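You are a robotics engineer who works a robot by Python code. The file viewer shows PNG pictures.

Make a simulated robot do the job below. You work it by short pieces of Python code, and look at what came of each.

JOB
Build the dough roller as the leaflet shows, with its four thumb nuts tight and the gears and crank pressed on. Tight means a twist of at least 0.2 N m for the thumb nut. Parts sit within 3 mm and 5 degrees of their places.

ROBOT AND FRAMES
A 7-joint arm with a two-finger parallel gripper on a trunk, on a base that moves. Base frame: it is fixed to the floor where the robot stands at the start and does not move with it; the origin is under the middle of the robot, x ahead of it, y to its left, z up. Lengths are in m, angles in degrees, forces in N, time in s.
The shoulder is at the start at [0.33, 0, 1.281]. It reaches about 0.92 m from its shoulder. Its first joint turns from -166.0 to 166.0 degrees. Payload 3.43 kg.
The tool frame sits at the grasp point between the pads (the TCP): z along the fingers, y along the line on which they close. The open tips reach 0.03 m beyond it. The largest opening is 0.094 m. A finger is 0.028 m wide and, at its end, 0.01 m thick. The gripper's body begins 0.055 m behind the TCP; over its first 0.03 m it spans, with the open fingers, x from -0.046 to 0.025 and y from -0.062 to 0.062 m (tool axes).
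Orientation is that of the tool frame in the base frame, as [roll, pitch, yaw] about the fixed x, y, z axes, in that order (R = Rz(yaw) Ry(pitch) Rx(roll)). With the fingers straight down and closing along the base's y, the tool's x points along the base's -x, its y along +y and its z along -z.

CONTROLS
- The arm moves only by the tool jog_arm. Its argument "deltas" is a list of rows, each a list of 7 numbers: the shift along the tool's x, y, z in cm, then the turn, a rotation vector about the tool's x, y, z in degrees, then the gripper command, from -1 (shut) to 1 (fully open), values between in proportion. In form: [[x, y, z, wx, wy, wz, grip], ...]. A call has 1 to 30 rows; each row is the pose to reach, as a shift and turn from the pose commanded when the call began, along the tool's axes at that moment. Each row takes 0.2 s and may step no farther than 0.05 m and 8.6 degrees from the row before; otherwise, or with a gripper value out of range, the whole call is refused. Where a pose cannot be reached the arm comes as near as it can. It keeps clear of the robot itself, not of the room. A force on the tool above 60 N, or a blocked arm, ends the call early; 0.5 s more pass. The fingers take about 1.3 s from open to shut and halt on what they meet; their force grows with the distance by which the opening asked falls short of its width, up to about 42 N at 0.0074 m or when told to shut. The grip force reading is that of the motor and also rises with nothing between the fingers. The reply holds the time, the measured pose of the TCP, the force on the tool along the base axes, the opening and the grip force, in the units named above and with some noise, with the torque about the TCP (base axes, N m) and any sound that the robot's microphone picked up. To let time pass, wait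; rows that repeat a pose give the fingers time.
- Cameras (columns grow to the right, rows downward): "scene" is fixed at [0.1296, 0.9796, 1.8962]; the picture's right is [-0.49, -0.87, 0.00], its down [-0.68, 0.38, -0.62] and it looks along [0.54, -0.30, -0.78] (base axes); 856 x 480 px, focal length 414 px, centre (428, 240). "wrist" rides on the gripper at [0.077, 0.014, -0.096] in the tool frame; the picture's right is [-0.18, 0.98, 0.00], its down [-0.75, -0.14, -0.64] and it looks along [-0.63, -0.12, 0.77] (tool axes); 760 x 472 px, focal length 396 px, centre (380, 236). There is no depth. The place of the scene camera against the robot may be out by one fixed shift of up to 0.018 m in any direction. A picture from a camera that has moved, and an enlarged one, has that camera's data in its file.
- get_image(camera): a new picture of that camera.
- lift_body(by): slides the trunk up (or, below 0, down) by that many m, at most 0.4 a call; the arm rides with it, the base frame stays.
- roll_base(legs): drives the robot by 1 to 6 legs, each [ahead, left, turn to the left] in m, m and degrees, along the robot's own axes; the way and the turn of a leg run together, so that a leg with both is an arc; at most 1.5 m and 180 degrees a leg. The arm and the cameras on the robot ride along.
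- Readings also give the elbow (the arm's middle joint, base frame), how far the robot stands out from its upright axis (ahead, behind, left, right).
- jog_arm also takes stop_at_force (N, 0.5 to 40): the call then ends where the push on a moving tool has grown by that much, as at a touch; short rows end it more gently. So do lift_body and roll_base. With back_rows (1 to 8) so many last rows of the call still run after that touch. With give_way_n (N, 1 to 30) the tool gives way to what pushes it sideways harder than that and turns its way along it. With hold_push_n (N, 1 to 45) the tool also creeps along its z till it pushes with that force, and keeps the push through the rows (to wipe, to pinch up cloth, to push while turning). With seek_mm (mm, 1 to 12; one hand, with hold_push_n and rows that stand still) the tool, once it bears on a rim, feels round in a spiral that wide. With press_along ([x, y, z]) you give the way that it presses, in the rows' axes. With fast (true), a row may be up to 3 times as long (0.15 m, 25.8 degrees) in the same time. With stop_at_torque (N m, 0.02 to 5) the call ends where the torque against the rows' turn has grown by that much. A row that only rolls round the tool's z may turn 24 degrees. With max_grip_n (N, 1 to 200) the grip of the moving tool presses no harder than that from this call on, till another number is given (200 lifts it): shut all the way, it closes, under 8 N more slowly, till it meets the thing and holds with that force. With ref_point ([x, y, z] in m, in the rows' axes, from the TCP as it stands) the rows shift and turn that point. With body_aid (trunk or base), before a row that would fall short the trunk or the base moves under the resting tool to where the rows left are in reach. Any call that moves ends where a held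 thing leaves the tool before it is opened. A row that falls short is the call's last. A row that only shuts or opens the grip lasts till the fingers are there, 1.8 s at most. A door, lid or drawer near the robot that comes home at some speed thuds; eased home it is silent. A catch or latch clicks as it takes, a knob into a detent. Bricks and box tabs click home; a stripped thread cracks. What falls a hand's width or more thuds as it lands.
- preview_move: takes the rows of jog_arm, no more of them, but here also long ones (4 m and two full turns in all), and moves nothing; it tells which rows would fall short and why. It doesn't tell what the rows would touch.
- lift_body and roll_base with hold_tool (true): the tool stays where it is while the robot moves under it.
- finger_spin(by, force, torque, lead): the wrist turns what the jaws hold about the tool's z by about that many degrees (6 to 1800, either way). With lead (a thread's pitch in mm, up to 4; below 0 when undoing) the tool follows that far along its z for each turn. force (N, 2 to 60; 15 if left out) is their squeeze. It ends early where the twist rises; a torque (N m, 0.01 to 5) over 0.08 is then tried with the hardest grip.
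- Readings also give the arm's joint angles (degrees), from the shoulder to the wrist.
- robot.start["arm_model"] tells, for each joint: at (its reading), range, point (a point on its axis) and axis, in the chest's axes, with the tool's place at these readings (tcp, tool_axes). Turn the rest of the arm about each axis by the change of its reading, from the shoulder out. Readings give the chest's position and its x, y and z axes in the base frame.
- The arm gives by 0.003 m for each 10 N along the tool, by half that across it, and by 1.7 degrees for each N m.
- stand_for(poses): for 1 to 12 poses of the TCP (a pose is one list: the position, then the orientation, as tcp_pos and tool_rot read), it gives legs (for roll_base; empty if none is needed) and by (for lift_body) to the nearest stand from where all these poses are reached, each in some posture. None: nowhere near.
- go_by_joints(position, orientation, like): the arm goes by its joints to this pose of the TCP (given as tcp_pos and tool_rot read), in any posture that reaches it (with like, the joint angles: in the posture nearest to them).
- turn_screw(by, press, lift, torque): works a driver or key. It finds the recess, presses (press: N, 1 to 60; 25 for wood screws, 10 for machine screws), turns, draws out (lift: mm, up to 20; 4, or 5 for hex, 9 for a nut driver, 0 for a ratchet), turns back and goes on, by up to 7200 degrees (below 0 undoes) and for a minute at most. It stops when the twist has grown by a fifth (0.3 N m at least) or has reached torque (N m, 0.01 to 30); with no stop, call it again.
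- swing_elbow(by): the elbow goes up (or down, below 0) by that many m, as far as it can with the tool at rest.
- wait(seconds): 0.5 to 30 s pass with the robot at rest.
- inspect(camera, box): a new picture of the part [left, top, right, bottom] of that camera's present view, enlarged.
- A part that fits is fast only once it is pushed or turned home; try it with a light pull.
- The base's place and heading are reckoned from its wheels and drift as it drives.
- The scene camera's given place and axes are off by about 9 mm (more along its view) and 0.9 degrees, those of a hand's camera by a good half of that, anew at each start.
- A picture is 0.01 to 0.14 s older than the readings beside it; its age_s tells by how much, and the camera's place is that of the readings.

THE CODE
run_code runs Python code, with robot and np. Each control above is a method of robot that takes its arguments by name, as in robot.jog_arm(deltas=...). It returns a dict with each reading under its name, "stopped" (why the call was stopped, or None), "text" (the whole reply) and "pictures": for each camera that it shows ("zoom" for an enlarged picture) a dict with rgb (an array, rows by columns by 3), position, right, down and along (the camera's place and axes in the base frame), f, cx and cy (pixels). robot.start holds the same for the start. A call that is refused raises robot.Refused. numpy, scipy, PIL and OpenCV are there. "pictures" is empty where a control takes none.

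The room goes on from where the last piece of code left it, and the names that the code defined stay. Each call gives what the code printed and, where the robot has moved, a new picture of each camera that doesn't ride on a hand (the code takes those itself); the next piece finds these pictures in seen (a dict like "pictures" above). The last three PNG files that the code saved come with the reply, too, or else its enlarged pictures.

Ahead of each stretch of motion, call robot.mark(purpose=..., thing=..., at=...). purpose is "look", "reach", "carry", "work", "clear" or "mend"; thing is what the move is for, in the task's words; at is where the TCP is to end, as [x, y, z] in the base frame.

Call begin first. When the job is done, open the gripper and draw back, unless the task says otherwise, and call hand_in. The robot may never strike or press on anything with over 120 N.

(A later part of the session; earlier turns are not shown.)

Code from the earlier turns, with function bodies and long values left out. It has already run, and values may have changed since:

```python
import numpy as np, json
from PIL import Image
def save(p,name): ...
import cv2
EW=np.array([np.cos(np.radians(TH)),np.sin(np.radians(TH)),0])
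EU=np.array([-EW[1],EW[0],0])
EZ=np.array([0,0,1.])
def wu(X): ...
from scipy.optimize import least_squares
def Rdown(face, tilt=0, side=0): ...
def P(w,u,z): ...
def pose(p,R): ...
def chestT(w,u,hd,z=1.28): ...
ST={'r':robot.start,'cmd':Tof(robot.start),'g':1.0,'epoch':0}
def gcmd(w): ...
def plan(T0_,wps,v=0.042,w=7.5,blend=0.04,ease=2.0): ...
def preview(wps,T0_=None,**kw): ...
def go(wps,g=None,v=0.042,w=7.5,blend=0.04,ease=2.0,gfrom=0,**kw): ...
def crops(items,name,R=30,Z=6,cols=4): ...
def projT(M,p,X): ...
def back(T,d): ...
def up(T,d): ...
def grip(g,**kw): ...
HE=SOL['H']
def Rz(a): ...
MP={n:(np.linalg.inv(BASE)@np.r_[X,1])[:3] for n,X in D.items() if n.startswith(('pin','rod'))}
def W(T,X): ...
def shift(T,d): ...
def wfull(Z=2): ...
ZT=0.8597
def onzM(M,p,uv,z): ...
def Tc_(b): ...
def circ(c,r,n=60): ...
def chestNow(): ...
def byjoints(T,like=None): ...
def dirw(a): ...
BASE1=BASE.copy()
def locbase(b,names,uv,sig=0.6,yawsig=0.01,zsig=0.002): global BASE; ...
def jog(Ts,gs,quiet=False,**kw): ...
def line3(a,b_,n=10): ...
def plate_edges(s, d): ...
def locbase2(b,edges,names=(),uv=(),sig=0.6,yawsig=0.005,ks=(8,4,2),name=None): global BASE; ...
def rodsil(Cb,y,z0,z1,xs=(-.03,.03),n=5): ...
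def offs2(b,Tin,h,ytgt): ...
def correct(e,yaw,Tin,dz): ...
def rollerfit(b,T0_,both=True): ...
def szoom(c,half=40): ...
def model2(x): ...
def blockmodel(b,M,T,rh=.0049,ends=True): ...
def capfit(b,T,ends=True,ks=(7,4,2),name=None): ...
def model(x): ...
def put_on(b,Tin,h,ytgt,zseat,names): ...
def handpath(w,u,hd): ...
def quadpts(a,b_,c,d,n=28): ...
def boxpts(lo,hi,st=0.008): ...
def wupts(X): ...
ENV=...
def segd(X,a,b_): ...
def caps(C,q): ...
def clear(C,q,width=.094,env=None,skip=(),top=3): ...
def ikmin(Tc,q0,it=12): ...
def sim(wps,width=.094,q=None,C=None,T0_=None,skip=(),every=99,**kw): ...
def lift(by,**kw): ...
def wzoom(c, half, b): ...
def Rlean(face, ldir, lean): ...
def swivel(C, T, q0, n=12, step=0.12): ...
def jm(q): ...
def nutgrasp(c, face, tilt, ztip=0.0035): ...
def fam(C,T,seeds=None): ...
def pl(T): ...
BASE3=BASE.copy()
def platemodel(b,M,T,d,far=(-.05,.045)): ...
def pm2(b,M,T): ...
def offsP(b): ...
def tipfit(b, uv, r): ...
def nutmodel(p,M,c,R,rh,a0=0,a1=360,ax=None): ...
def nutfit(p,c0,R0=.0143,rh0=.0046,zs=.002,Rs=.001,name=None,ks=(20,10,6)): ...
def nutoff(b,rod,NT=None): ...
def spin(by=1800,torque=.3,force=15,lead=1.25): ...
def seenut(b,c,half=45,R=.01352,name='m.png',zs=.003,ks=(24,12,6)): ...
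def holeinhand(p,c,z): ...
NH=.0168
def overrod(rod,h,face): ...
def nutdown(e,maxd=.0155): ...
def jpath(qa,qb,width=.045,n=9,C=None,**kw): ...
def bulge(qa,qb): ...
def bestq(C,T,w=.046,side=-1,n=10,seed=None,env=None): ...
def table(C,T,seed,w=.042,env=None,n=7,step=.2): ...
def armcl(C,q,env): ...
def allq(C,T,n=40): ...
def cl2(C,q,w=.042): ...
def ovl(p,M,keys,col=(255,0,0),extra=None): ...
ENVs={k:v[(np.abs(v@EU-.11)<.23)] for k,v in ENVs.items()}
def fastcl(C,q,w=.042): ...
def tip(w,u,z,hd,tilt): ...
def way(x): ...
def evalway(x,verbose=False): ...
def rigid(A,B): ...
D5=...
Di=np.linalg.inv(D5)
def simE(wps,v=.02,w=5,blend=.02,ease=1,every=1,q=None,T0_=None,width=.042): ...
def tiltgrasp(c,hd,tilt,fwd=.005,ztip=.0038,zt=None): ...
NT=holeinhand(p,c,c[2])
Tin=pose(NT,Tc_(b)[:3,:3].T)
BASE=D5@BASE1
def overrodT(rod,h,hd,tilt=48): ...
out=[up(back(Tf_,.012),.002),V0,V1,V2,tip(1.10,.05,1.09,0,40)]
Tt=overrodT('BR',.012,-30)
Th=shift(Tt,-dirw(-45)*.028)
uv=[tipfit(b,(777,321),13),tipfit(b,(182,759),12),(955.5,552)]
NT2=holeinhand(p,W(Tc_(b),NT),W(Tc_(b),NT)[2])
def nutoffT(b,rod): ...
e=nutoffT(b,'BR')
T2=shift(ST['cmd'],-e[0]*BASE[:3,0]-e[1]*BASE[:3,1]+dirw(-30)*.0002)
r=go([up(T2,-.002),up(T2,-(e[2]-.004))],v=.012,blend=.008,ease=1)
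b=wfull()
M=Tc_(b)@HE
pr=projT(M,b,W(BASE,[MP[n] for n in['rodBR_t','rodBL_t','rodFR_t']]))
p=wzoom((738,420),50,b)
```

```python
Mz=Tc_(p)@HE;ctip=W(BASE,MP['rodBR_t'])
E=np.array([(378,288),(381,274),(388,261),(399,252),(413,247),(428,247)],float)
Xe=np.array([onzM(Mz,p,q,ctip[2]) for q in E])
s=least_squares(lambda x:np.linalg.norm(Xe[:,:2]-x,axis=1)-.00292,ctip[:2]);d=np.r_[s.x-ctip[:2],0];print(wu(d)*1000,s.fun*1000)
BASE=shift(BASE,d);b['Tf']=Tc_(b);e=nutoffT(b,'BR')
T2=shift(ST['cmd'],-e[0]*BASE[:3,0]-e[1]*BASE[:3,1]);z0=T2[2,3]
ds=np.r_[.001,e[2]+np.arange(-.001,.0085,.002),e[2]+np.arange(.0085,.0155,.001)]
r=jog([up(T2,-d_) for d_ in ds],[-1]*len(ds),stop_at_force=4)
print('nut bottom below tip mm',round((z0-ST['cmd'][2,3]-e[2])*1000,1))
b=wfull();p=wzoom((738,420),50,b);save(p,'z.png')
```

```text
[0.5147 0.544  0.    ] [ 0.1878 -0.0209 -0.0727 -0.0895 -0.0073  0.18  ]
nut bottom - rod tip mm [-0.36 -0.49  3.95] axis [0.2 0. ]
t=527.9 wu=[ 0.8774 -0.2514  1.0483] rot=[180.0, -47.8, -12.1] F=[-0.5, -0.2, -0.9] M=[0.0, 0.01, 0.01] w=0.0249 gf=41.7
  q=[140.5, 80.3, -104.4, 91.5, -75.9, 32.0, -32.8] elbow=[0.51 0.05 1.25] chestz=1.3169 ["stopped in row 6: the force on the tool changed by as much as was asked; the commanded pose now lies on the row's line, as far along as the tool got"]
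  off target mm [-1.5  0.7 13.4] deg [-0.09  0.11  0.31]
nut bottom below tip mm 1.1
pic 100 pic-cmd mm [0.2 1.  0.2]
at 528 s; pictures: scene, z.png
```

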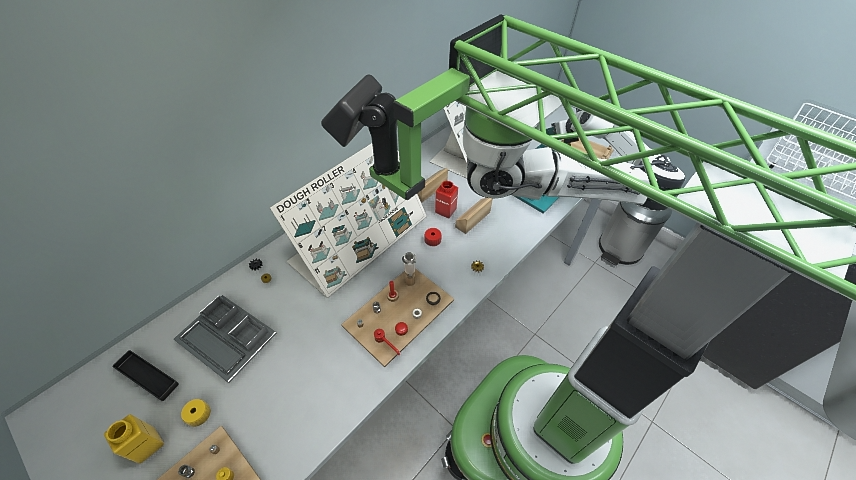

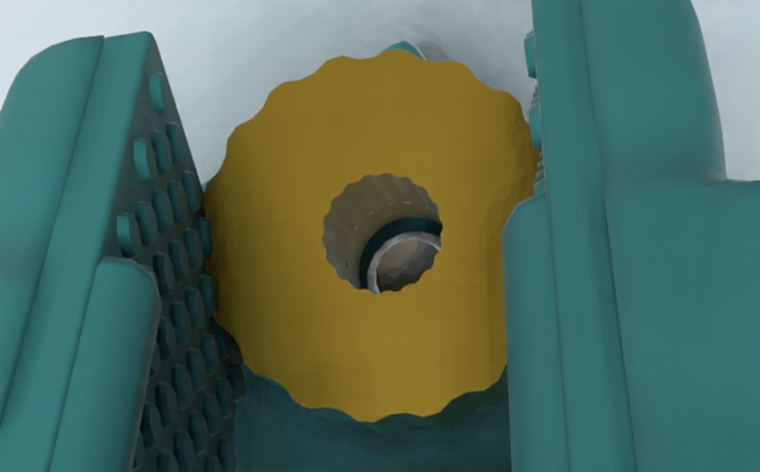

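```python
p2=wzoom((745,428),22,b);im=p2['rgb'].astype(float);im=np.clip((im-10)*2.2,0,255).astype(np.uint8)
Mz=Tc_(p2)@HE;Tn=Tc_(b)@Tin;cb=W(Tn,[0,0,-NH]);ctip=W(BASE,MP['rodBR_t'])
im2=cv2.resize(im,None,fx=2,fy=2,interpolation=cv2.INTER_CUBIC)
for X,col in((circ(cb,.00435),(255,0,0)),(circ(ctip,.00292),(0,255,0)),(circ(ctip-EZ*.001,.0039),(0,0,255)),(circ(Tn[:3,3],.00435),(255,0,255))):
    for q in projT(Mz,p2,X): cv2.circle(im2,tuple(np.round(q*2+.5).astype(int)),2,col,-1)
Image.fromarray(im2).save('z.png');print(p2['f'])
```

```text
4242.8
at 528 s; pictures: z.png
```

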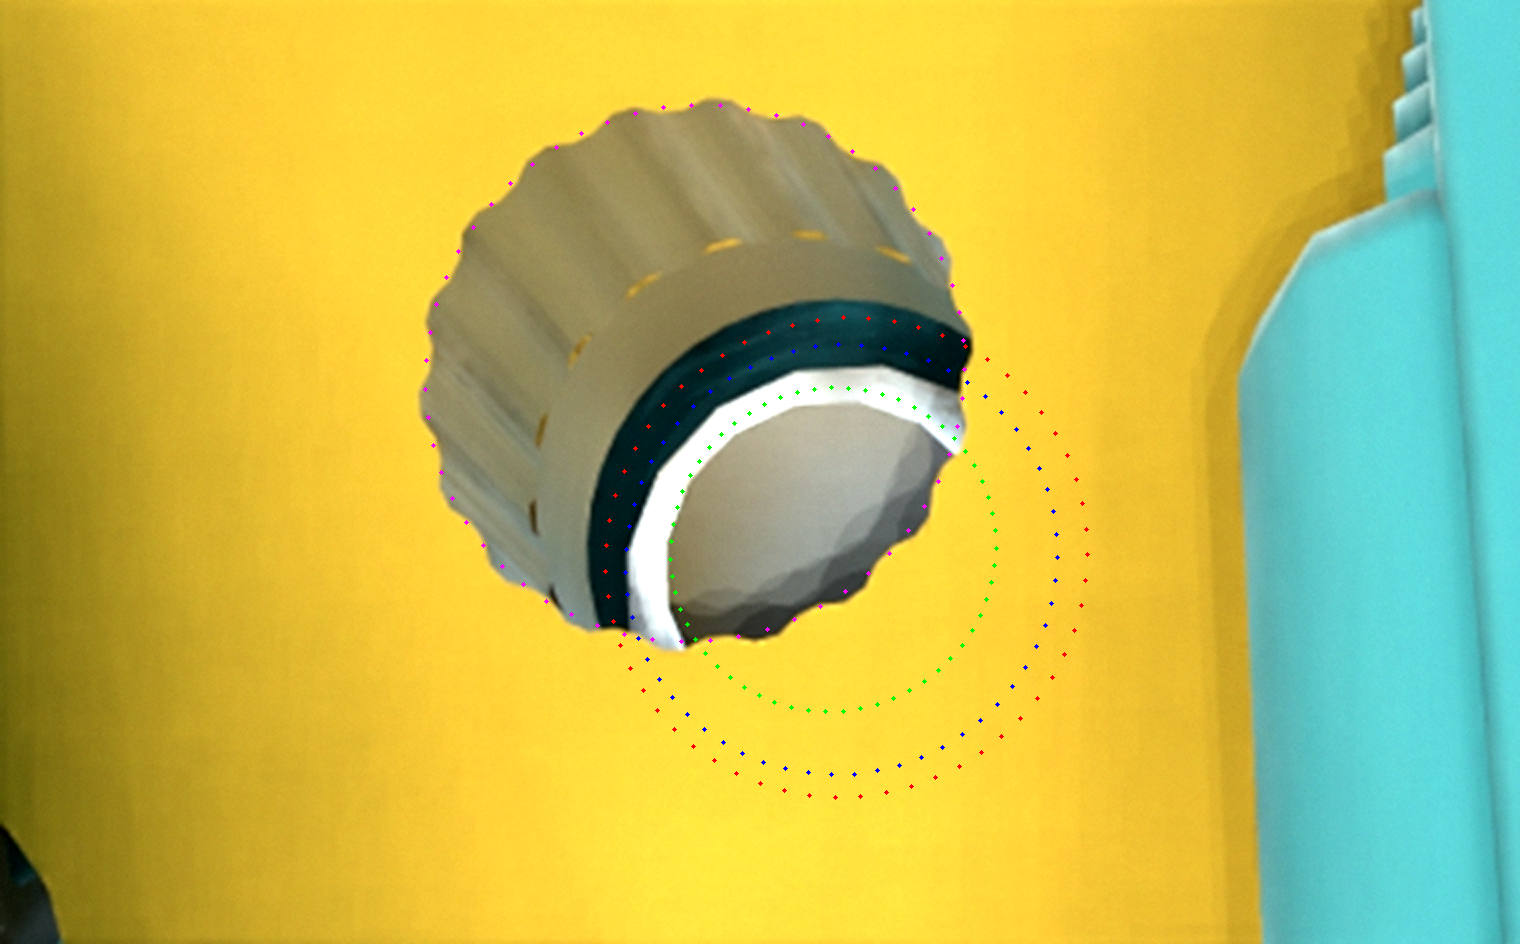

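```python
def cfit(E):
    E=np.array(E,float);s=least_squares(lambda x:np.linalg.norm(E-x[:2],axis=1)-x[2],[*E.mean(0)+100,230]);return s.x
cn=cfit([(590,560),(597,628),(660,375),(760,313),(840,300),(968,338)]);cr=cfit([(628,550),(658,472),(716,408),(795,371),(885,366),(960,392),(630,630)]);print(cn,cr)
d=onzM(Mz,p2,cr[:2]/2,cb[2])-onzM(Mz,p2,cn[:2]/2,cb[2]);print(wu(d)*1000)
T2=shift(ST['cmd'],d*1.1);z1=T2[2,3]
Ts=[up(T2,.0006),T2]+[shift(up(T2,-dd),.00035*(np.cos(j*1.3)*EW+np.sin(j*1.3)*EU)) for j,dd in enumerate(np.linspace(.0004,.0025,6))]+[up(T2,-dd) for dd in np.r_[.004,.006,.008,np.arange(.009,.0145,.001)]]
r=jog(Ts,[-1]*len(Ts),stop_at_force=5)
print('nut bottom below tip mm',round((z0-ST['cmd'][2,3]-e[2])*1000,1))
b=wfull();p=wzoom((738,420),50,b);save(p,'z.png')
```

```text
[838.1613 551.7082 250.8543] [850.2668 588.2505 224.7325]
[-0.6675  0.2216  0.    ]
t=531.5 wu=[ 0.8776 -0.2506  1.0369] rot=[179.9, -47.8, -12.1] F=[1.0, -0.6, 0.6] M=[-0.04, -0.01, 0.0] w=0.0249 gf=42.4
  q=[140.6, 79.2, -104.9, 90.9, -76.3, 31.5, -33.8] elbow=[0.51 0.05 1.24] chestz=1.317 ["stopped in row 16: the force on the tool changed by as much as was asked; the commanded pose now lies on the row's line, as far along as the tool got"]
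  off target mm [-0.5  1.3  2.6] deg [-0.16  0.13  0.23]
nut bottom below tip mm 12.5
pic 101 pic-cmd mm [0.3 2.2 0.5]
at 532 s; pictures: scene, z.png
```

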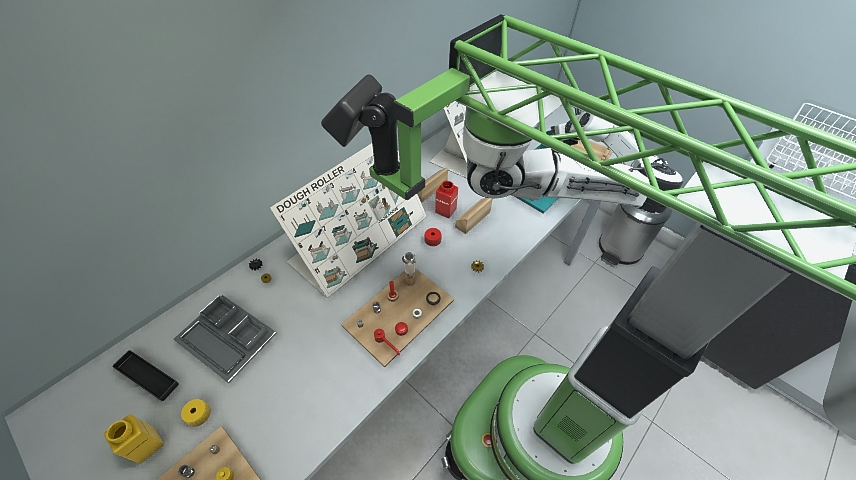

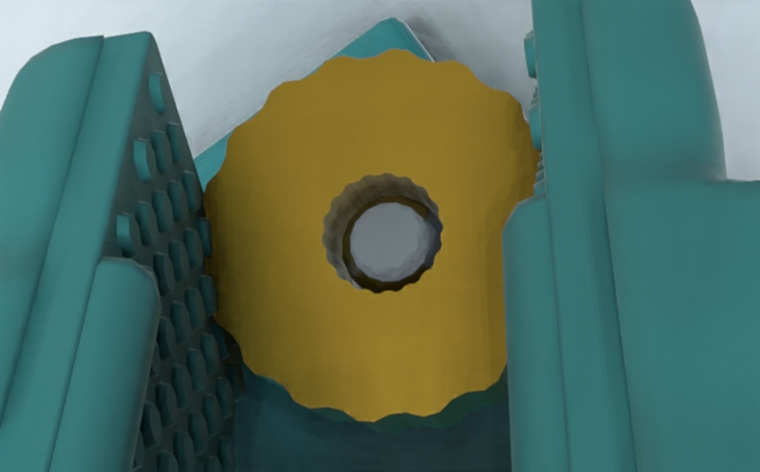

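```python
cn_=(ST['cmd']@Tin)[:3,3]
def around(s,f1):
    tl=48*(1-s);R=Rdown(150+(f1-150)*s,-tl);th=np.radians(tl)
    t_=cn_+EZ*(-NH+.0042+.014*np.sin(th)+.002*np.sin(np.pi*s))+dirw(150+(f1-150)*s+180)*.005*(1-s)
    return pose(t_-R[:,2]*.03,R)
wps=[around(s,205) for s in(.25,.5,.75,1)]
qv=simE([Di@T for T in wps],v=.02,w=7,every=3);print(wu(wps[-1][:3,3]-cn_))
pr=preview(wps)
if 'every row' in pr['text']:
    robot.mark(purpose='reach',thing='third thumb nut',at=[float(v) for v in wps[-1][:3,3]])
    r=grip(gcmd(.040))
    r=go(wps,v=.02,w=7,blend=.01)
    b=wfull();c=seenut(b,cn_,50);save(b,'b.png')
```

```text
[ 0.909 -0.261  1.017] [ 139.   79. -104.   89.  -75.   35.  -37.] [(0.031, 'body', 'asm'), (0.089, 'wrist', 'asm'), (0.119, 'cam', 'asm')]
[ 0.908 -0.259  1.016] [ 131.   84. -103.   80.  -69.   52.  -50.] [(0.051, 'body', 'asm'), (0.098, 'wrist', 'asm'), (0.129, 'cam', 'asm')]
[ 0.906 -0.258  1.014] [ 123.   89. -106.   72.  -69.   64.  -60.] [(0.062, 'body', 'asm'), (0.108, 'wrist', 'asm'), (0.133, 'cam', 'asm')]
[ 0.905 -0.258  1.009] [ 116.   93. -110.   69.  -73.   70.  -69.] [(0.071, 'body', 'asm'), (0.117, 'wrist', 'asm'), (0.128, 'cam', 'asm')]
[ 0.904 -0.259  1.007] [ 113.   95. -112.   69.  -77.   72.  -72.] [(0.072, 'body', 'asm'), (0.117, 'wrist', 'asm'), (0.122, 'cam', 'asm')]
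[0.     0.     0.0174]
12 every row is in reach
t=532.2 wu=[ 0.8777 -0.2507  1.0365] rot=[180.0, -47.8, -12.1] F=[0.9, 0.4, -0.4] M=[-0.01, -0.02, 0.0] w=0.0403 gf=0.1
  q=[140.6, 79.1, -105.0, 90.9, -76.3, 31.5, -33.8] elbow=[0.51 0.05 1.24] chestz=1.3169 ['mean force: [-0.37, 0.04, 0.15]']
  off target mm [-0.4  1.2 -0.4] deg [-0.09  0.11  0.31]
t=535.3 wu=[ 0.8925 -0.2586  1.0384] rot=[180.0, 0.1, 42.7] F=[-0.7, -0.3, -0.7] M=[-0.01, 0.01, 0.01] w=0.0403 gf=0.0
  q=[112.8, 95.4, -111.7, 70.1, -77.2, 71.8, -71.4] elbow=[ 0.66 -0.05  1.34] chestz=1.3169 
  off target mm [0.9 1.5 1.5] deg [-0.03 -0.04  0.18]
pic 102 pic-cmd mm [1.4 0.3 1.3]
edgefit n 137 median |res| 0.51 >2px 24
nut [ 0.892  -0.2606  1.0188] R [13.52  4.37] sd [0.15 0.09 0.23 0.01 0.03]
  in tool [ 0.34 -0.37 18.39]
at 535 s; pictures: scene, m.png, b.png
```

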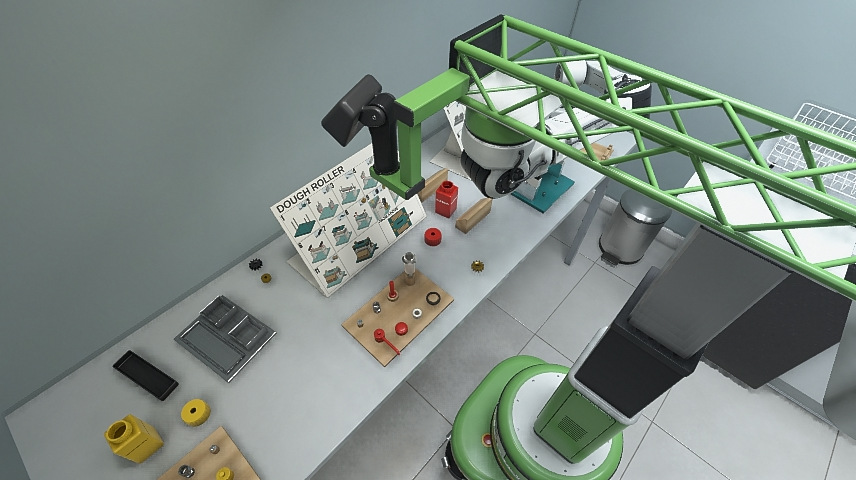

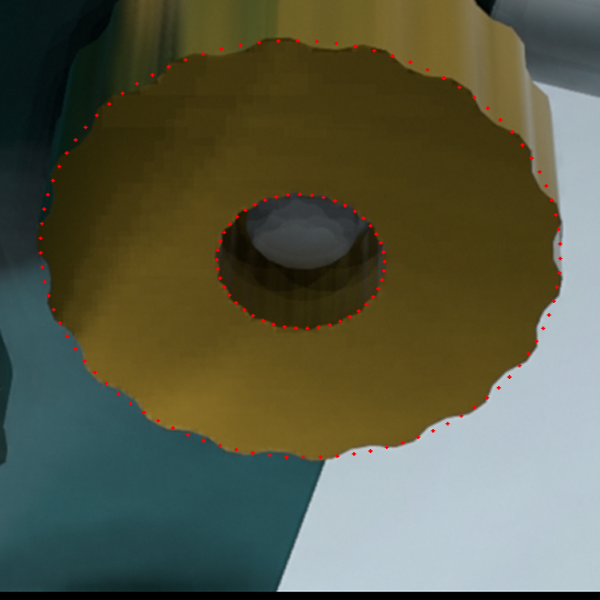

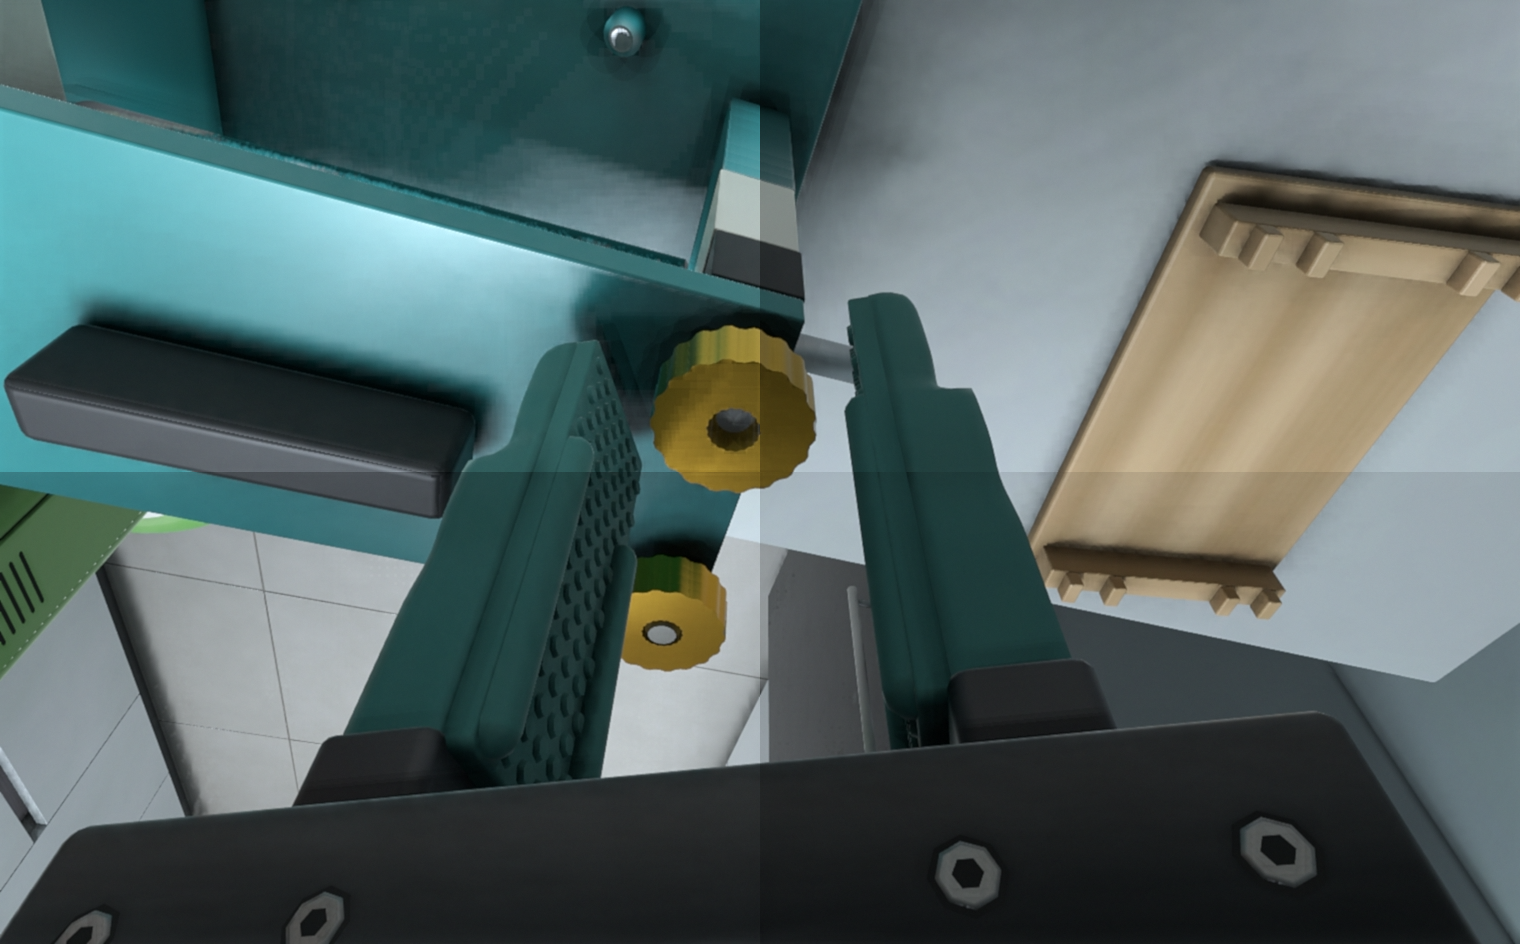

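```python
robot.mark(purpose='work',thing='third thumb nut',at=[float(v) for v in ST['cmd'][:3,3]-EZ*.0035])
r=spin(900,force=22)
print(cl2(Di@chestNow(),np.array(r['joint angles'])))
if not r['stopped'] and r['elbow'][2]>1.13:
    r=spin(900,force=22);print(cl2(Di@chestNow(),np.array(r['joint angles'])))
b=wfull();save(b,'b.png')
```

```text
t=585.1 wu=[ 0.8917 -0.2585  1.0345] rot=[179.7, 0.3, -137.7] F=[0.0, -0.4, 0.1] M=[-0.02, -0.03, 0.01] w=0.0408 gf=0.1
  q=[109.0, 103.3, -126.7, 70.8, -61.9, 61.8, 104.7] elbow=[ 0.68 -0.05  1.38] chestz=1.3169 ['mean force: [-0.34, -0.06, -0.48]', 'fingers rolled: 900.0', 'strokes: 6']
sank mm 3.9 facing 24.8
[(0.071, 'body', 'asm'), (0.097, 'cam', 'asm'), (0.115, 'wrist', 'asm'), (0.181, 'j6', 'asm')]
t=618.6 wu=[ 0.8926 -0.2596  1.0341] rot=[-179.6, 0.7, -39.2] F=[-0.3, -0.1, -0.5] M=[0.0, 0.0, 0.03] w=0.0404 gf=0.1
  q=[111.2, 98.2, -117.9, 69.4, -70.6, 68.0, 8.4] elbow=[ 0.66 -0.05  1.35] chestz=1.3169 ['mean force: [-0.13, 0.22, 0.29]', 'fingers rolled: 259.0', 'strokes: 4', 'stopped: the twist at the wrist rose to the torque asked for']
sank mm 0.4 facing 123.3
[(0.069, 'body', 'asm'), (0.114, 'wrist', 'asm'), (0.119, 'cam', 'asm'), (0.179, 'j6', 'asm')]
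pic 103 pic-cmd mm [-1.3 -0.6 -0.4]
at 619 s; pictures: scene, b.png
```

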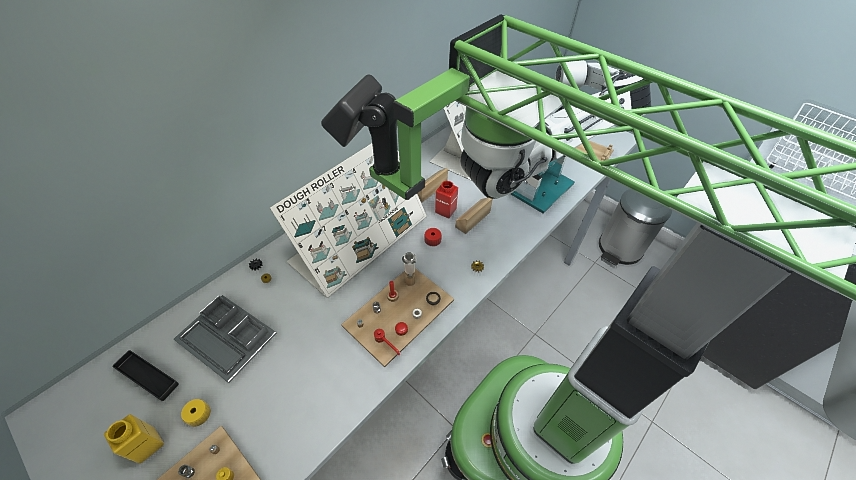

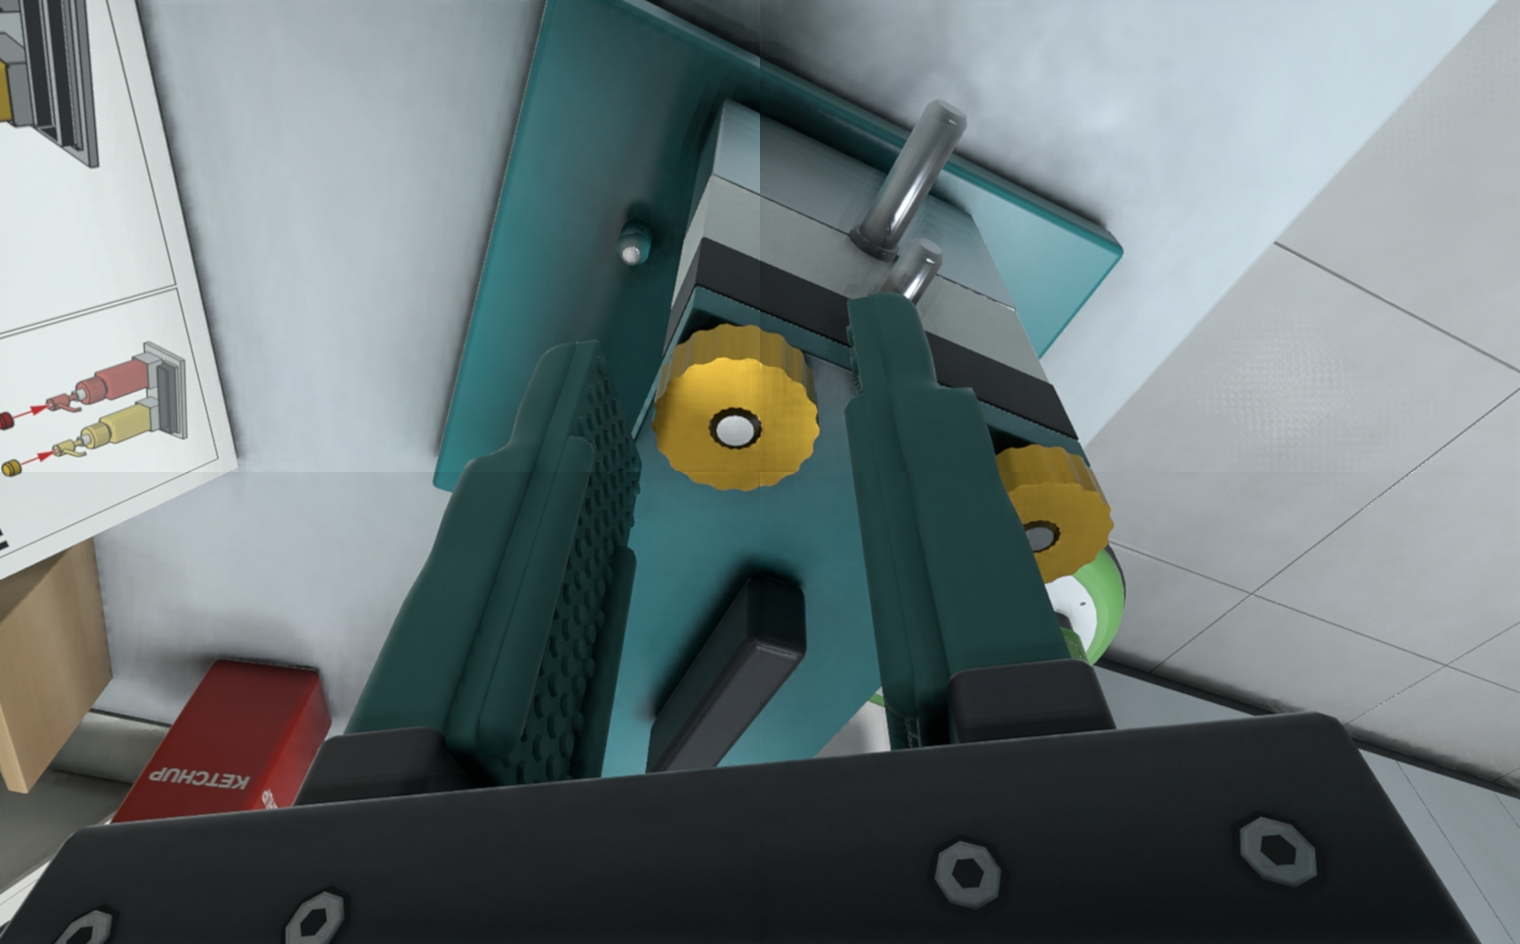

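```python
b103=b;zS1=wzoom((905,200),55,b);save(zS1,'z.png')
nCe=W(np.linalg.inv(BASE3@np.linalg.inv(BASE1)),P(1.2255,.6965,.877));gKe=W(np.linalg.inv(BASE3@np.linalg.inv(BASE1)),P(1.296,.689,.872));print(wu(nCe),wu(gKe))
ENVl={k:v[(v@EU>.3)&(v@EU<1.0)] for k,v in ENV.items() if k in('leafD','strutD','tray','pumpparts')}
def famof(q): return ('R' if q[2]<0 else 'L')+('n' if q[5]<0 else 'f')
def survey(C_,poses,w,n=24):
    best={}
    for nm,T in poses:
        for q in allq(C_,T,n):
            if jm(q)<6 or abs(q[5])<18 or q[1]<0 or q[3]<25: continue
            c=[x for x in clear(C_,q,w,env=ENVl,top=5) if x[1]!='finger'][:2];k=famof(q)
            best.setdefault(k,[]).append((c[0][0]+.2*c[1][0],nm,q.round(0),c))
    for k in sorted(best):
        L=sorted(best[k],key=lambda x:-x[0]);seen_=set()
        for x in L:
            if x[1] in seen_: continue
            seen_.add(x[1]);print('  ',k,x[1:])
            if len(seen_)>=2: break
Ce=Di@chestNow();print(wu(Ce[:3,3]))
survey(Ce,[((hd,tl),tiltgrasp(nCe,hd,tl)) for hd in(-60,-40,-20,0) for tl in(0,20,35)],.044)
```

```text
[1.2266 0.6953 0.879 ] [1.2971 0.6882 0.874 ]
[0.7755 0.3053 1.3169]
   Lf ((-60, 20), array([-64.,  93., 137.,  65.,  36.,  46.,  88.]), [(0.029, 'body', 'tray'), (0.036, 'fore', 'leafD')])
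   Lf ((-40, 20), array([-65.,  97., 140.,  75.,  38.,  33.,  65.]), [(0.02, 'fore', 'leafD'), (0.021, 'j6', 'leafD')])
   Ln ((-20, 20), array([ -85.,   65.,   92.,   62.,  -83.,  -63., -135.]), [(0.034, 'body', 'tray'), (0.041, 'body', 'leafD')])
   Ln ((-40, 20), array([ -79.,   78.,  115.,   55., -116.,  -55., -106.]), [(0.028, 'body', 'tray'), (0.049, 'body', 'leafD')])
   Rf ((-60, 0), array([ -18.,   90., -141.,   55.,  -54.,   51.,  119.]), [(0.007, 'fore', 'wall'), (0.007, 'j6', 'wall')])
   Rf ((-40, 0), array([ -17.,   90., -140.,   54.,  -56.,   52.,  100.]), [(0.006, 'fore', 'wall'), (0.006, 'j6', 'wall')])
   Rn ((-60, 20), array([ -27.,   90., -134.,   71.,   97.,  -67.,  -23.]), [(0.029, 'body', 'tray'), (0.044, 'fore', 'leafD')])
   Rn ((-20, 35), array([ -18.,   83., -127.,   87.,   56.,  -78.,  -38.]), [(0.019, 'body', 'tray'), (0.039, 'body', 'leafD')])
at 619 s; pictures: z.png
```

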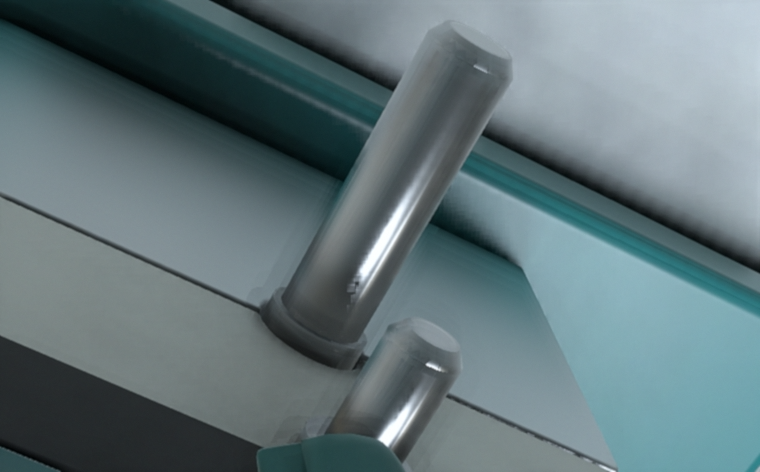

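```python
def survey2(C_,poses,w,fam='Rn',top=4):
    L=[]
    for nm,T,seed in poses:
        for q in swivel(C_,T,seed,6,.22):
            if jm(q)<6 or abs(q[5])<18 or q[3]<25: continue
            c=[x for x in clear(C_,q,w,env=ENVl,top=6) if x[1]!='finger'][:3];L.append((c[0][0]+.2*c[1][0],nm,q.round(0),c))
    L.sort(key=lambda x:-x[0]);seen_=set()
    for x in L:
        if x[1] in seen_: continue
        seen_.add(x[1]);print('  ',x[1:])
        if len(seen_)>=top: break
print('nC');survey2(Ce,[((hd,tl),tiltgrasp(nCe,hd,tl),[-25,88,-130,72,90,-68,-25]) for hd in(-90,-75,-60,-45,-30) for tl in(12,16,20,25)],.044)
for C_ in(Ce,up(Ce,.08),chestT(.775,.5,0,1.36),chestT(.72,.65,0,1.36)):
    print('gear',wu(C_[:3,3]).round(2));survey2(C_,[((hd,tl),tiltgrasp(gKe,hd,tl,zt=ZT),[-20,80,-125,75,60,-70,-40]) for hd in(-40,-30,-20,-10) for tl in(30,36,42,48)],.054,top=3)
```

```text
nC
   ((-90, 20), array([ -32.,   88., -136.,   55.,  114.,  -72.,  -10.]), [(0.04, 'cam', 'leafD'), (0.042, 'body', 'tray'), (0.046, 'fore', 'leafD')])
   ((-75, 16), array([ -27.,   91., -136.,   67.,  107.,  -64.,  -16.]), [(0.039, 'body', 'tray'), (0.039, 'fore', 'leafD'), (0.047, 'cam', 'leafD')])
   ((-90, 25), array([ -34.,   83., -129.,   46.,  108.,  -81.,  -12.]), [(0.035, 'body', 'tray'), (0.049, 'fore', 'leafD'), (0.049, 'cam', 'leafD')])
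   ((-90, 16), array([ -28.,   90., -135.,   62.,  112.,  -67.,   -7.]), [(0.035, 'cam', 'leafD'), (0.037, 'fore', 'leafD'), (0.048, 'body', 'tray')])
gear [0.78 0.31 1.32]
   ((-30, 36), array([ -26.,   86., -137.,   70.,   73.,  -69.,  -41.]), [(0.016, 'body', 'tray'), (0.018, 'fore', 'leafD'), (0.02, 'cam', 'wall')])
   ((-20, 48), array([ -25.,   84., -139.,   75.,   56.,  -75.,  -36.]), [(0.016, 'body', 'tray'), (0.016, 'fore', 'leafD'), (0.034, 'body', 'table')])
   ((-20, 42), array([ -24.,   86., -138.,   76.,   60.,  -70.,  -39.]), [(0.013, 'fore', 'leafD'), (0.02, 'body', 'tray'), (0.034, 'cam', 'wall')])
gear [0.78 0.31 1.4 ]
   ((-10, 48), array([-24.,  36., -64.,  53., -16., -73., -82.]), [(0.02, 'fore', 'leafD'), (0.031, 'body', 'tray'), (0.034, 'body', 'table')])
   ((-20, 42), array([-29.,  41., -62.,  46.,  -5., -78., -78.]), [(0.02, 'body', 'tray'), (0.027, 'fore', 'leafD'), (0.034, 'cam', 'wall')])
   ((-10, 42), array([-23.,  37., -64.,  55.,  -9., -74., -87.]), [(0.018, 'fore', 'leafD'), (0.034, 'cam', 'wall'), (0.034, 'body', 'tray')])
gear [0.78 0.5  1.36]
   ((-20, 48), array([  24.,   39., -104.,   89.,   -9.,  -89.,  -79.]), [(0.013, 'fore', 'leafD'), (0.016, 'body', 'tray'), (0.027, 'upper', 'pumpparts')])
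   ((-20, 36), array([ 23.,  36., -93.,  91.,   0., -89., -89.]), [(0.012, 'fore', 'leafD'), (0.018, 'upper', 'pumpparts'), (0.019, 'cam', 'wall')])
   ((-10, 42), array([  30.,   38., -103.,   94.,   -5.,  -82.,  -92.]), [(0.012, 'fore', 'leafD'), (0.017, 'upper', 'pumpparts'), (0.02, 'elbow', 'pumpparts')])
gear [0.72 0.65 1.36]
   ((-10, 42), array([  48.,   51., -115.,   96.,    3.,  -67.,  -93.]), [(0.03, 'elbow', 'pumpparts'), (0.033, 'fore', 'leafD'), (0.034, 'cam', 'wall')])
   ((-10, 48), array([  47.,   55., -121.,   95.,   -4.,  -65.,  -82.]), [(0.03, 'fore', 'leafD'), (0.031, 'body', 'tray'), (0.034, 'body', 'table')])
   ((-20, 42), array([  43.,   51., -113.,   94.,    5.,  -75.,  -83.]), [(0.02, 'body', 'tray'), (0.034, 'cam', 'wall'), (0.038, 'fore', 'leafD')])
at 619 s; pictures: none, as the robot has not moved
```

```python
C=chestNow();ENVa=dict(ENV);ENVa['asm']=ENVs['asm']
Ta=pose(ST['cmd'][:3,3]+EZ*.07+EW*.02,Rlean(123,150,12));qa,e_=ikmin(np.linalg.inv(C)@Ta,ST['r']['joint angles']);print(qa.round(0))
TnC=tiltgrasp(nCe,-80,18)
for Tb in[pose(P(.97,-.12,1.16),Rlean(30,160,15)),pose(P(.98,-.10,1.2),Rlean(40,160,25)),pose(P(1.0,-.05,1.17),Rlean(40,170,15))]:
    F_=swivel(C,Tb,[115,98,-108,100,85,-70,-40],3,.12);qb=min(F_,key=lambda q:np.abs(q-qa)[:4].sum());print(qb.round(0),bulge(qa,qb).round(3))
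jpath(qa,qb,C=Di@C,env=ENVa)
via=[pose(P(1.02,.05,1.13),Rlean(45,0,5)),pose(P(1.085,.35,1.10),Rlean(70,0,17)),pose(P(1.08,.70,1.10),Rlean(95,60,10)),up(back(TnC,.07),.03),back(TnC,.045),TnC]
def simA(wps,q=None,T0_=None,every=2,width=.044,C_=None,**kw):
    Ce=Di@chestNow() if C_ is None else C_;q=np.array(ST['r']['joint angles'] if q is None else q,float);worst=9
    Ts=plan(Di@ST['cmd'] if T0_ is None else T0_,wps,**kw)
    for i,T in enumerate(Ts):
        q,e_=ikmin(np.linalg.inv(Ce)@T,q,5);c=[x for x in clear(Ce,q,width,env=ENVa,top=4)][:2];worst=min(worst,c[0][0])
        if i%every==0 or i==len(Ts)-1 or e_>.002: print(wu(T[:3,3]).round(3),q.round(0),round(e_,3) or '',c)
    print('worst',worst);return q
simA(via,q=qb,T0_=Di@Tb,blend=[.08,.12,.06,.02,.01],every=3);
```

```text
[ 118.  103. -111.   78.  -69.   61.   11.]
[125. 105. -93. 128.  94. -64. -26.] 0.253
[130. 105. -87. 135.  91. -59. -32.] 0.231
[122. 106. -90. 137.  95. -65. -25.] 0.263
[ 0.924 -0.257  1.104] 123 lean 12 elbow [ 0.64 -0.03  1.39] [(0.069, 'finger', 'asm'), (0.078, 'finger', 'asm')]
[ 1.029 -0.219  1.167] 118 lean 36 elbow [ 0.64 -0.03  1.39] [(0.151, 'finger', 'leafS'), (0.154, 'finger', 'asm')]
[ 1.096 -0.197  1.247] 104 lean 56 elbow [ 0.63 -0.03  1.4 ] [(0.147, 'finger', 'leafS'), (0.151, 'finger', 'leafS')]
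[ 1.127 -0.196  1.314] 88 lean 71 elbow [ 0.63 -0.03  1.4 ] [(0.165, 'finger', 'leafS'), (0.168, 'finger', 'wall')]
[ 1.134 -0.207  1.344] 75 lean 76 elbow [ 0.63 -0.03  1.4 ] [(0.162, 'finger', 'wall'), (0.178, 'finger', 'wall')]
[ 1.126 -0.211  1.33 ] 63 lean 71 elbow [ 0.63 -0.02  1.41] [(0.171, 'finger', 'wall'), (0.181, 'finger', 'leafS')]
[ 1.106 -0.189  1.282] 52 lean 57 elbow [ 0.62 -0.02  1.41] [(0.152, 'finger', 'leafS'), (0.185, 'finger', 'leafS')]
[ 1.069 -0.132  1.22 ] 44 lean 37 elbow [ 0.62 -0.02  1.42] [(0.144, 'finger', 'leafS'), (0.144, 'finger', 'leafS')]
[ 1.01  -0.046  1.17 ] 42 lean 15 elbow [ 0.62 -0.02  1.42] [(0.147, 'finger', 'leafS'), (0.156, 'finger', 'asm')]
[ 1.011 -0.038  1.166] [121. 107. -90. 138.  95. -65. -24.]  [(0.143, 'finger', 'leafS'), (0.158, 'finger', 'asm')]
[1.024 0.063 1.132] [104. 111. -96. 143. 101. -73. -10.]  [(0.118, 'finger', 'ketchup'), (0.121, 'finger', 'ketchup')]
[1.049 0.182 1.117] [ 84. 110. -97. 147. 105. -74.   2.] 0.003 [(0.08, 'body', 'leafD'), (0.092, 'finger', 'leafD')]
[1.072 0.302 1.106] [ 61. 107. -98. 145. 109. -75.  12.]  [(0.049, 'body', 'leafD'), (0.062, 'finger', 'leafD')]
[1.083 0.424 1.1  ] [ 39. 104. -98. 138. 109. -75.  19.]  [(0.037, 'body', 'leafD'), (0.047, 'finger', 'leafD')]
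[1.082 0.546 1.1  ] [ 17. 103. -99. 129. 107. -77.  23.]  [(0.043, 'body', 'leafD'), (0.045, 'finger', 'leafD')]
[1.084 0.668 1.097] [  -4.  101. -100.  111.  106.  -82.   19.]  [(0.052, 'finger', 'leafD'), (0.061, 'body', 'leafD')]
[1.169 0.713 1.035] [ -15.   95. -109.   86.   99.  -86.    1.]  [(0.024, 'cam', 'leafD'), (0.067, 'finger', 'leafD')]
[1.224 0.712 0.938] [ -22.   85. -115.   66.   92.  -82.  -10.]  [(0.033, 'cam', 'leafD'), (0.042, 'fore', 'leafD')]
[1.226 0.699 0.899] [ -22.   81. -117.   64.   90.  -79.  -11.]  [(0.02, 'fore', 'leafD'), (0.034, 'elbow', 'leafD')]
worst 0.02
at 619 s; pictures: none, as the robot has not moved
```

```python
Ta=pose(ST['cmd'][:3,3]+EZ*.085,Rlean(123,160,20));qa,e_=ikmin(np.linalg.inv(C)@Ta,ST['r']['joint angles']);print(qa.round(0))
Tb=pose(P(.94,-.15,1.19),Rlean(25,160,25))
F_=swivel(C,Tb,[125,100,-95,120,90,-60,-20],3,.12);qb=min(F_,key=lambda q:abs(q[1]-103));print(qb.round(0),bulge(qa,qb).round(3))
jpath(qa,qb,C=Di@C,env=ENVa,n=7)
via=[pose(P(1.06,.08,1.12),Rlean(15,-30,12)),pose(P(1.095,.33,1.10),Rlean(10,0,20)),pose(P(1.08,.72,1.10),Rlean(50,60,10)),pose(P(1.19,.755,1.0),Rlean(95,100,18)),back(TnC,.045)]
BL_=[.08,.12,.06,.04]
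q_=simA(via,q=qb,T0_=Di@Tb,blend=BL_,every=2);table(Di@C,back(TnC,.045),q_,env=ENVl,n=3,step=.2)
```

```text
[ 125.  101. -107.   81.  -66.   58.    5.]
[134. 104. -89. 128.  95. -58. -30.] 0.232
[ 0.904 -0.258  1.119] 122 lean 20 elbow [ 0.6  -0.02  1.38] [(0.071, 'finger', 'asm'), (0.09, 'finger', 'asm')]
[ 1.006 -0.237  1.217] 107 lean 49 elbow [ 0.59 -0.01  1.38] [(0.178, 'body', 'asm'), (0.188, 'finger', 'asm')]
[ 1.045 -0.248  1.315] 84 lean 71 elbow [ 0.58 -0.01  1.39] [(0.228, 'finger', 'leafS'), (0.248, 'finger', 'leafS')]
[ 1.038 -0.277  1.361] 65 lean 79 elbow [ 0.58 -0.    1.39] [(0.259, 'finger', 'wall'), (0.262, 'finger', 'leafS')]
[ 1.014 -0.29   1.336] 50 lean 71 elbow [0.57 0.01 1.4 ] [(0.262, 'finger', 'leafS'), (0.276, 'upper', 'pumpparts')]
[ 0.987 -0.25   1.263] 36 lean 50 elbow [0.56 0.01 1.4 ] [(0.224, 'finger', 'asm'), (0.23, 'body', 'asm')]
[ 0.951 -0.147  1.19 ] 28 lean 25 elbow [0.55 0.02 1.41] [(0.136, 'finger', 'asm'), (0.168, 'finger', 'asm')]
[ 0.955 -0.138  1.187] [133. 105. -90. 129.  95. -58. -27.]  [(0.134, 'finger', 'asm'), (0.167, 'finger', 'asm')]
[ 0.986 -0.075  1.168] [124. 109. -92. 135.  95. -63. -12.]  [(0.138, 'finger', 'asm'), (0.148, 'finger', 'asm')]
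[ 1.02  -0.003  1.146] [111. 112. -96. 137. 101. -69.   4.]  [(0.13, 'finger', 'leafS'), (0.141, 'body', 'leafS')]
[1.051 0.071 1.126] [ 97. 112. -99. 137. 108. -72.  18.]  [(0.101, 'body', 'leafS'), (0.112, 'finger', 'ketchup')]
[1.07  0.151 1.114] [  84.  112. -100.  138.  111.  -73.   33.]  [(0.094, 'body', 'leafD'), (0.095, 'finger', 'ketchup')]
[1.081 0.233 1.108] [  70.  112. -101.  140.  113.  -72.   49.]  [(0.059, 'body', 'leafD'), (0.075, 'finger', 'leafD')]
[1.089 0.315 1.103] [  55.  111. -101.  139.  114.  -71.   60.]  [(0.044, 'body', 'leafD'), (0.063, 'body', 'strutD')]
[1.091 0.398 1.1  ] [  41.  109. -102.  136.  114.  -71.   68.]  [(0.036, 'body', 'leafD'), (0.058, 'body', 'strutD')]
[1.089 0.481 1.1  ] [  27.  108. -101.  132.  113.  -72.   71.]  [(0.033, 'body', 'leafD'), (0.053, 'finger', 'leafD')]
[1.086 0.564 1.1  ] [  13.  106. -102.  125.  111.  -74.   71.]  [(0.034, 'body', 'leafD'), (0.05, 'finger', 'leafD')]
[1.083 0.646 1.1  ] [  -1.  105. -102.  114.  110.  -78.   67.]  [(0.042, 'body', 'leafD'), (0.047, 'finger', 'leafD')]
[1.095 0.715 1.086] [ -12.  101. -104.  100.  107.  -82.   53.]  [(0.07, 'finger', 'leafD'), (0.081, 'body', 'leafD')]
[1.128 0.735 1.056] [ -18.   97. -107.   89.  103.  -86.   34.]  [(0.083, 'body', 'leafD'), (0.083, 'finger', 'leafD')]
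[1.164 0.747 1.024] [ -22.   93. -110.   77.   99.  -88.   13.]  [(0.065, 'cam', 'leafD'), (0.093, 'finger', 'tray')]
[1.206 0.735 0.972] [ -24.   87. -113.   68.   94.  -85.   -6.]  [(0.039, 'cam', 'leafD'), (0.064, 'finger', 'tray')]
[1.223 0.713 0.942] [ -22.   85. -115.   66.   92.  -83.  -10.]  [(0.033, 'cam', 'leafD'), (0.044, 'fore', 'leafD')]
worst 0.033
    [-20.  70. -90.  65.  67. -99. -14.] elbow [1.09 0.46 1.19] arm 0.02 ('elbow', 'leafD')
    [-19.  74. -97.  66.  74. -95. -12.] elbow [1.1  0.46 1.21] arm 0.024 ('fore', 'leafD')
    [ -20.   78. -103.   66.   81.  -91.  -11.] elbow [1.1  0.46 1.23] arm 0.03 ('fore', 'leafD')
    [ -21.   82. -110.   66.   87.  -86.  -10.] elbow [1.1  0.47 1.25] arm 0.038 ('fore', 'leafD')
    [ -23.   86. -117.   66.   94.  -81.  -11.] elbow [1.1  0.48 1.27] arm 0.047 ('fore', 'leafD')
    [ -25.   90. -124.   66.  101.  -77.  -11.] elbow [1.1  0.49 1.29] arm 0.057 ('fore', 'leafD')
    [ -28.   93. -131.   66.  108.  -72.  -13.] elbow [1.09 0.5  1.31] arm 0.067 ('fore', 'leafD')
at 619 s; pictures: none, as the robot has not moved
```

```python
robot.mark(purpose='clear',thing='third thumb nut',at=[float(v) for v in Ta[:3,3]])
r=go([up(ST['cmd'],.035),Ta],blend=.02)
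robot.mark(purpose='reach',thing='fourth thumb nut',at=[float(v) for v in (D5@TnC)[:3,3]])
try:
    r=byjoints(Tb,qb)
except robot.Refused as ex: print('refused',ex)
via[1]=pose(P(1.086,.33,1.10),Rlean(10,0,20));via[2]=pose(P(1.072,.72,1.10),Rlean(50,60,10))
q_=simA(via,blend=BL_,every=4);preview([D5@T for T in via],blend=BL_);
```

```text
t=620.8 wu=[ 0.8908 -0.2578  1.1193] rot=[-167.3, -15.9, -41.1] F=[0.1, -0.3, -0.3] M=[0.02, 0.0, -0.01] w=0.0404 gf=0.2
  q=[125.2, 100.2, -106.3, 81.5, -66.3, 58.1, 5.4] elbow=[ 0.58 -0.01  1.37] chestz=1.3169 
  off target mm [-1.9  1.9 -0.1] deg [ 0.08 -0.31  0.16]
t=625.3 wu=[ 0.9397 -0.1504  1.19  ] rot=[-161.6, 17.4, -134.6] F=[-0.1, -0.7, -0.7] M=[-0.04, 0.0, 0.04] w=0.0404 gf=0.1
  q=[133.8, 100.5, -87.6, 128.1, 92.9, -61.0, -29.4] elbow=[0.54 0.02 1.39] chestz=1.3194 
[ 0.955 -0.138  1.187] [133. 101. -88. 129.  93. -62. -27.]  [(0.134, 'finger', 'asm'), (0.167, 'finger', 'asm')]
[ 1.02  -0.003  1.146] [112. 109. -94. 137.  99. -72.   5.]  [(0.13, 'finger', 'leafS'), (0.141, 'body', 'leafS')]
[1.067 0.151 1.114] [ 85. 109. -99. 139. 110. -76.  34.]  [(0.095, 'finger', 'ketchup'), (0.096, 'body', 'leafD')]
[1.081 0.316 1.103] [  57.  108. -100.  141.  113.  -73.   63.]  [(0.05, 'body', 'leafD'), (0.066, 'body', 'strutD')]
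[1.081 0.482 1.1  ] [  27.  105. -100.  134.  111.  -74.   74.]  [(0.041, 'body', 'leafD'), (0.061, 'finger', 'leafD')]
[1.075 0.647 1.1  ] [  -0.  103. -101.  116.  108.  -79.   69.]  [(0.048, 'body', 'leafD'), (0.054, 'finger', 'leafD')]
[1.124 0.735 1.056] [ -17.   96. -106.   90.  102.  -87.   35.]  [(0.083, 'finger', 'leafD'), (0.084, 'body', 'leafD')]
[1.206 0.735 0.972] [ -24.   86. -112.   68.   93.  -86.   -5.]  [(0.039, 'cam', 'leafD'), (0.064, 'finger', 'tray')]
[1.223 0.713 0.942] [ -22.   84. -114.   67.   91.  -83.  -10.]  [(0.033, 'cam', 'leafD'), (0.043, 'fore', 'leafD')]
worst 0.033
30 every row is in reach
at 625 s; pictures: scene
```

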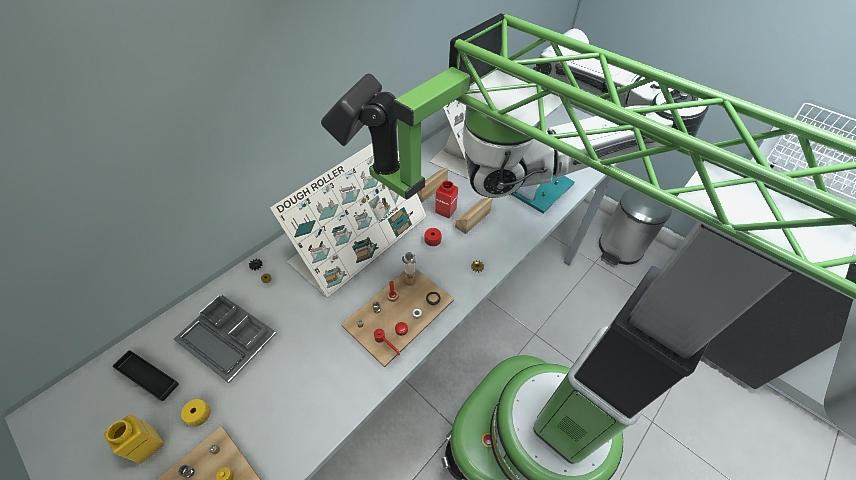

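```python
wps=[D5@T for T in via];print(len(plan(ST['cmd'],wps,v=.046,w=8,blend=BL_)))
r=go(wps,g=gcmd(.044),v=.046,w=8,blend=BL_)
print(clear(Di@chestNow(),np.array(r['joint angles']),.044))
b=wfull();save(b,'b.png')
```

```text
29
t=631.5 wu=[1.224  0.7055 0.9443] rot=[-179.8, -18.0, -63.3] F=[0.6, 0.5, 0.4] M=[0.03, 0.02, -0.01] w=0.0441 gf=0.1
  q=[-21.7, 83.7, -113.6, 66.3, 90.1, -83.5, -10.3] elbow=[1.1  0.47 1.27] chestz=1.3222 
  off target mm [ 0.6 -1.2  2.8] deg [-0.05 -0.15 -0.12]
[(0.032, 'cam', 'leafD'), (0.042, 'fore', 'leafD'), (0.05, 'body', 'wall')]
pic 104 pic-cmd mm [ 2.6 -1.6  1.1]
at 632 s; pictures: scene, b.png
```

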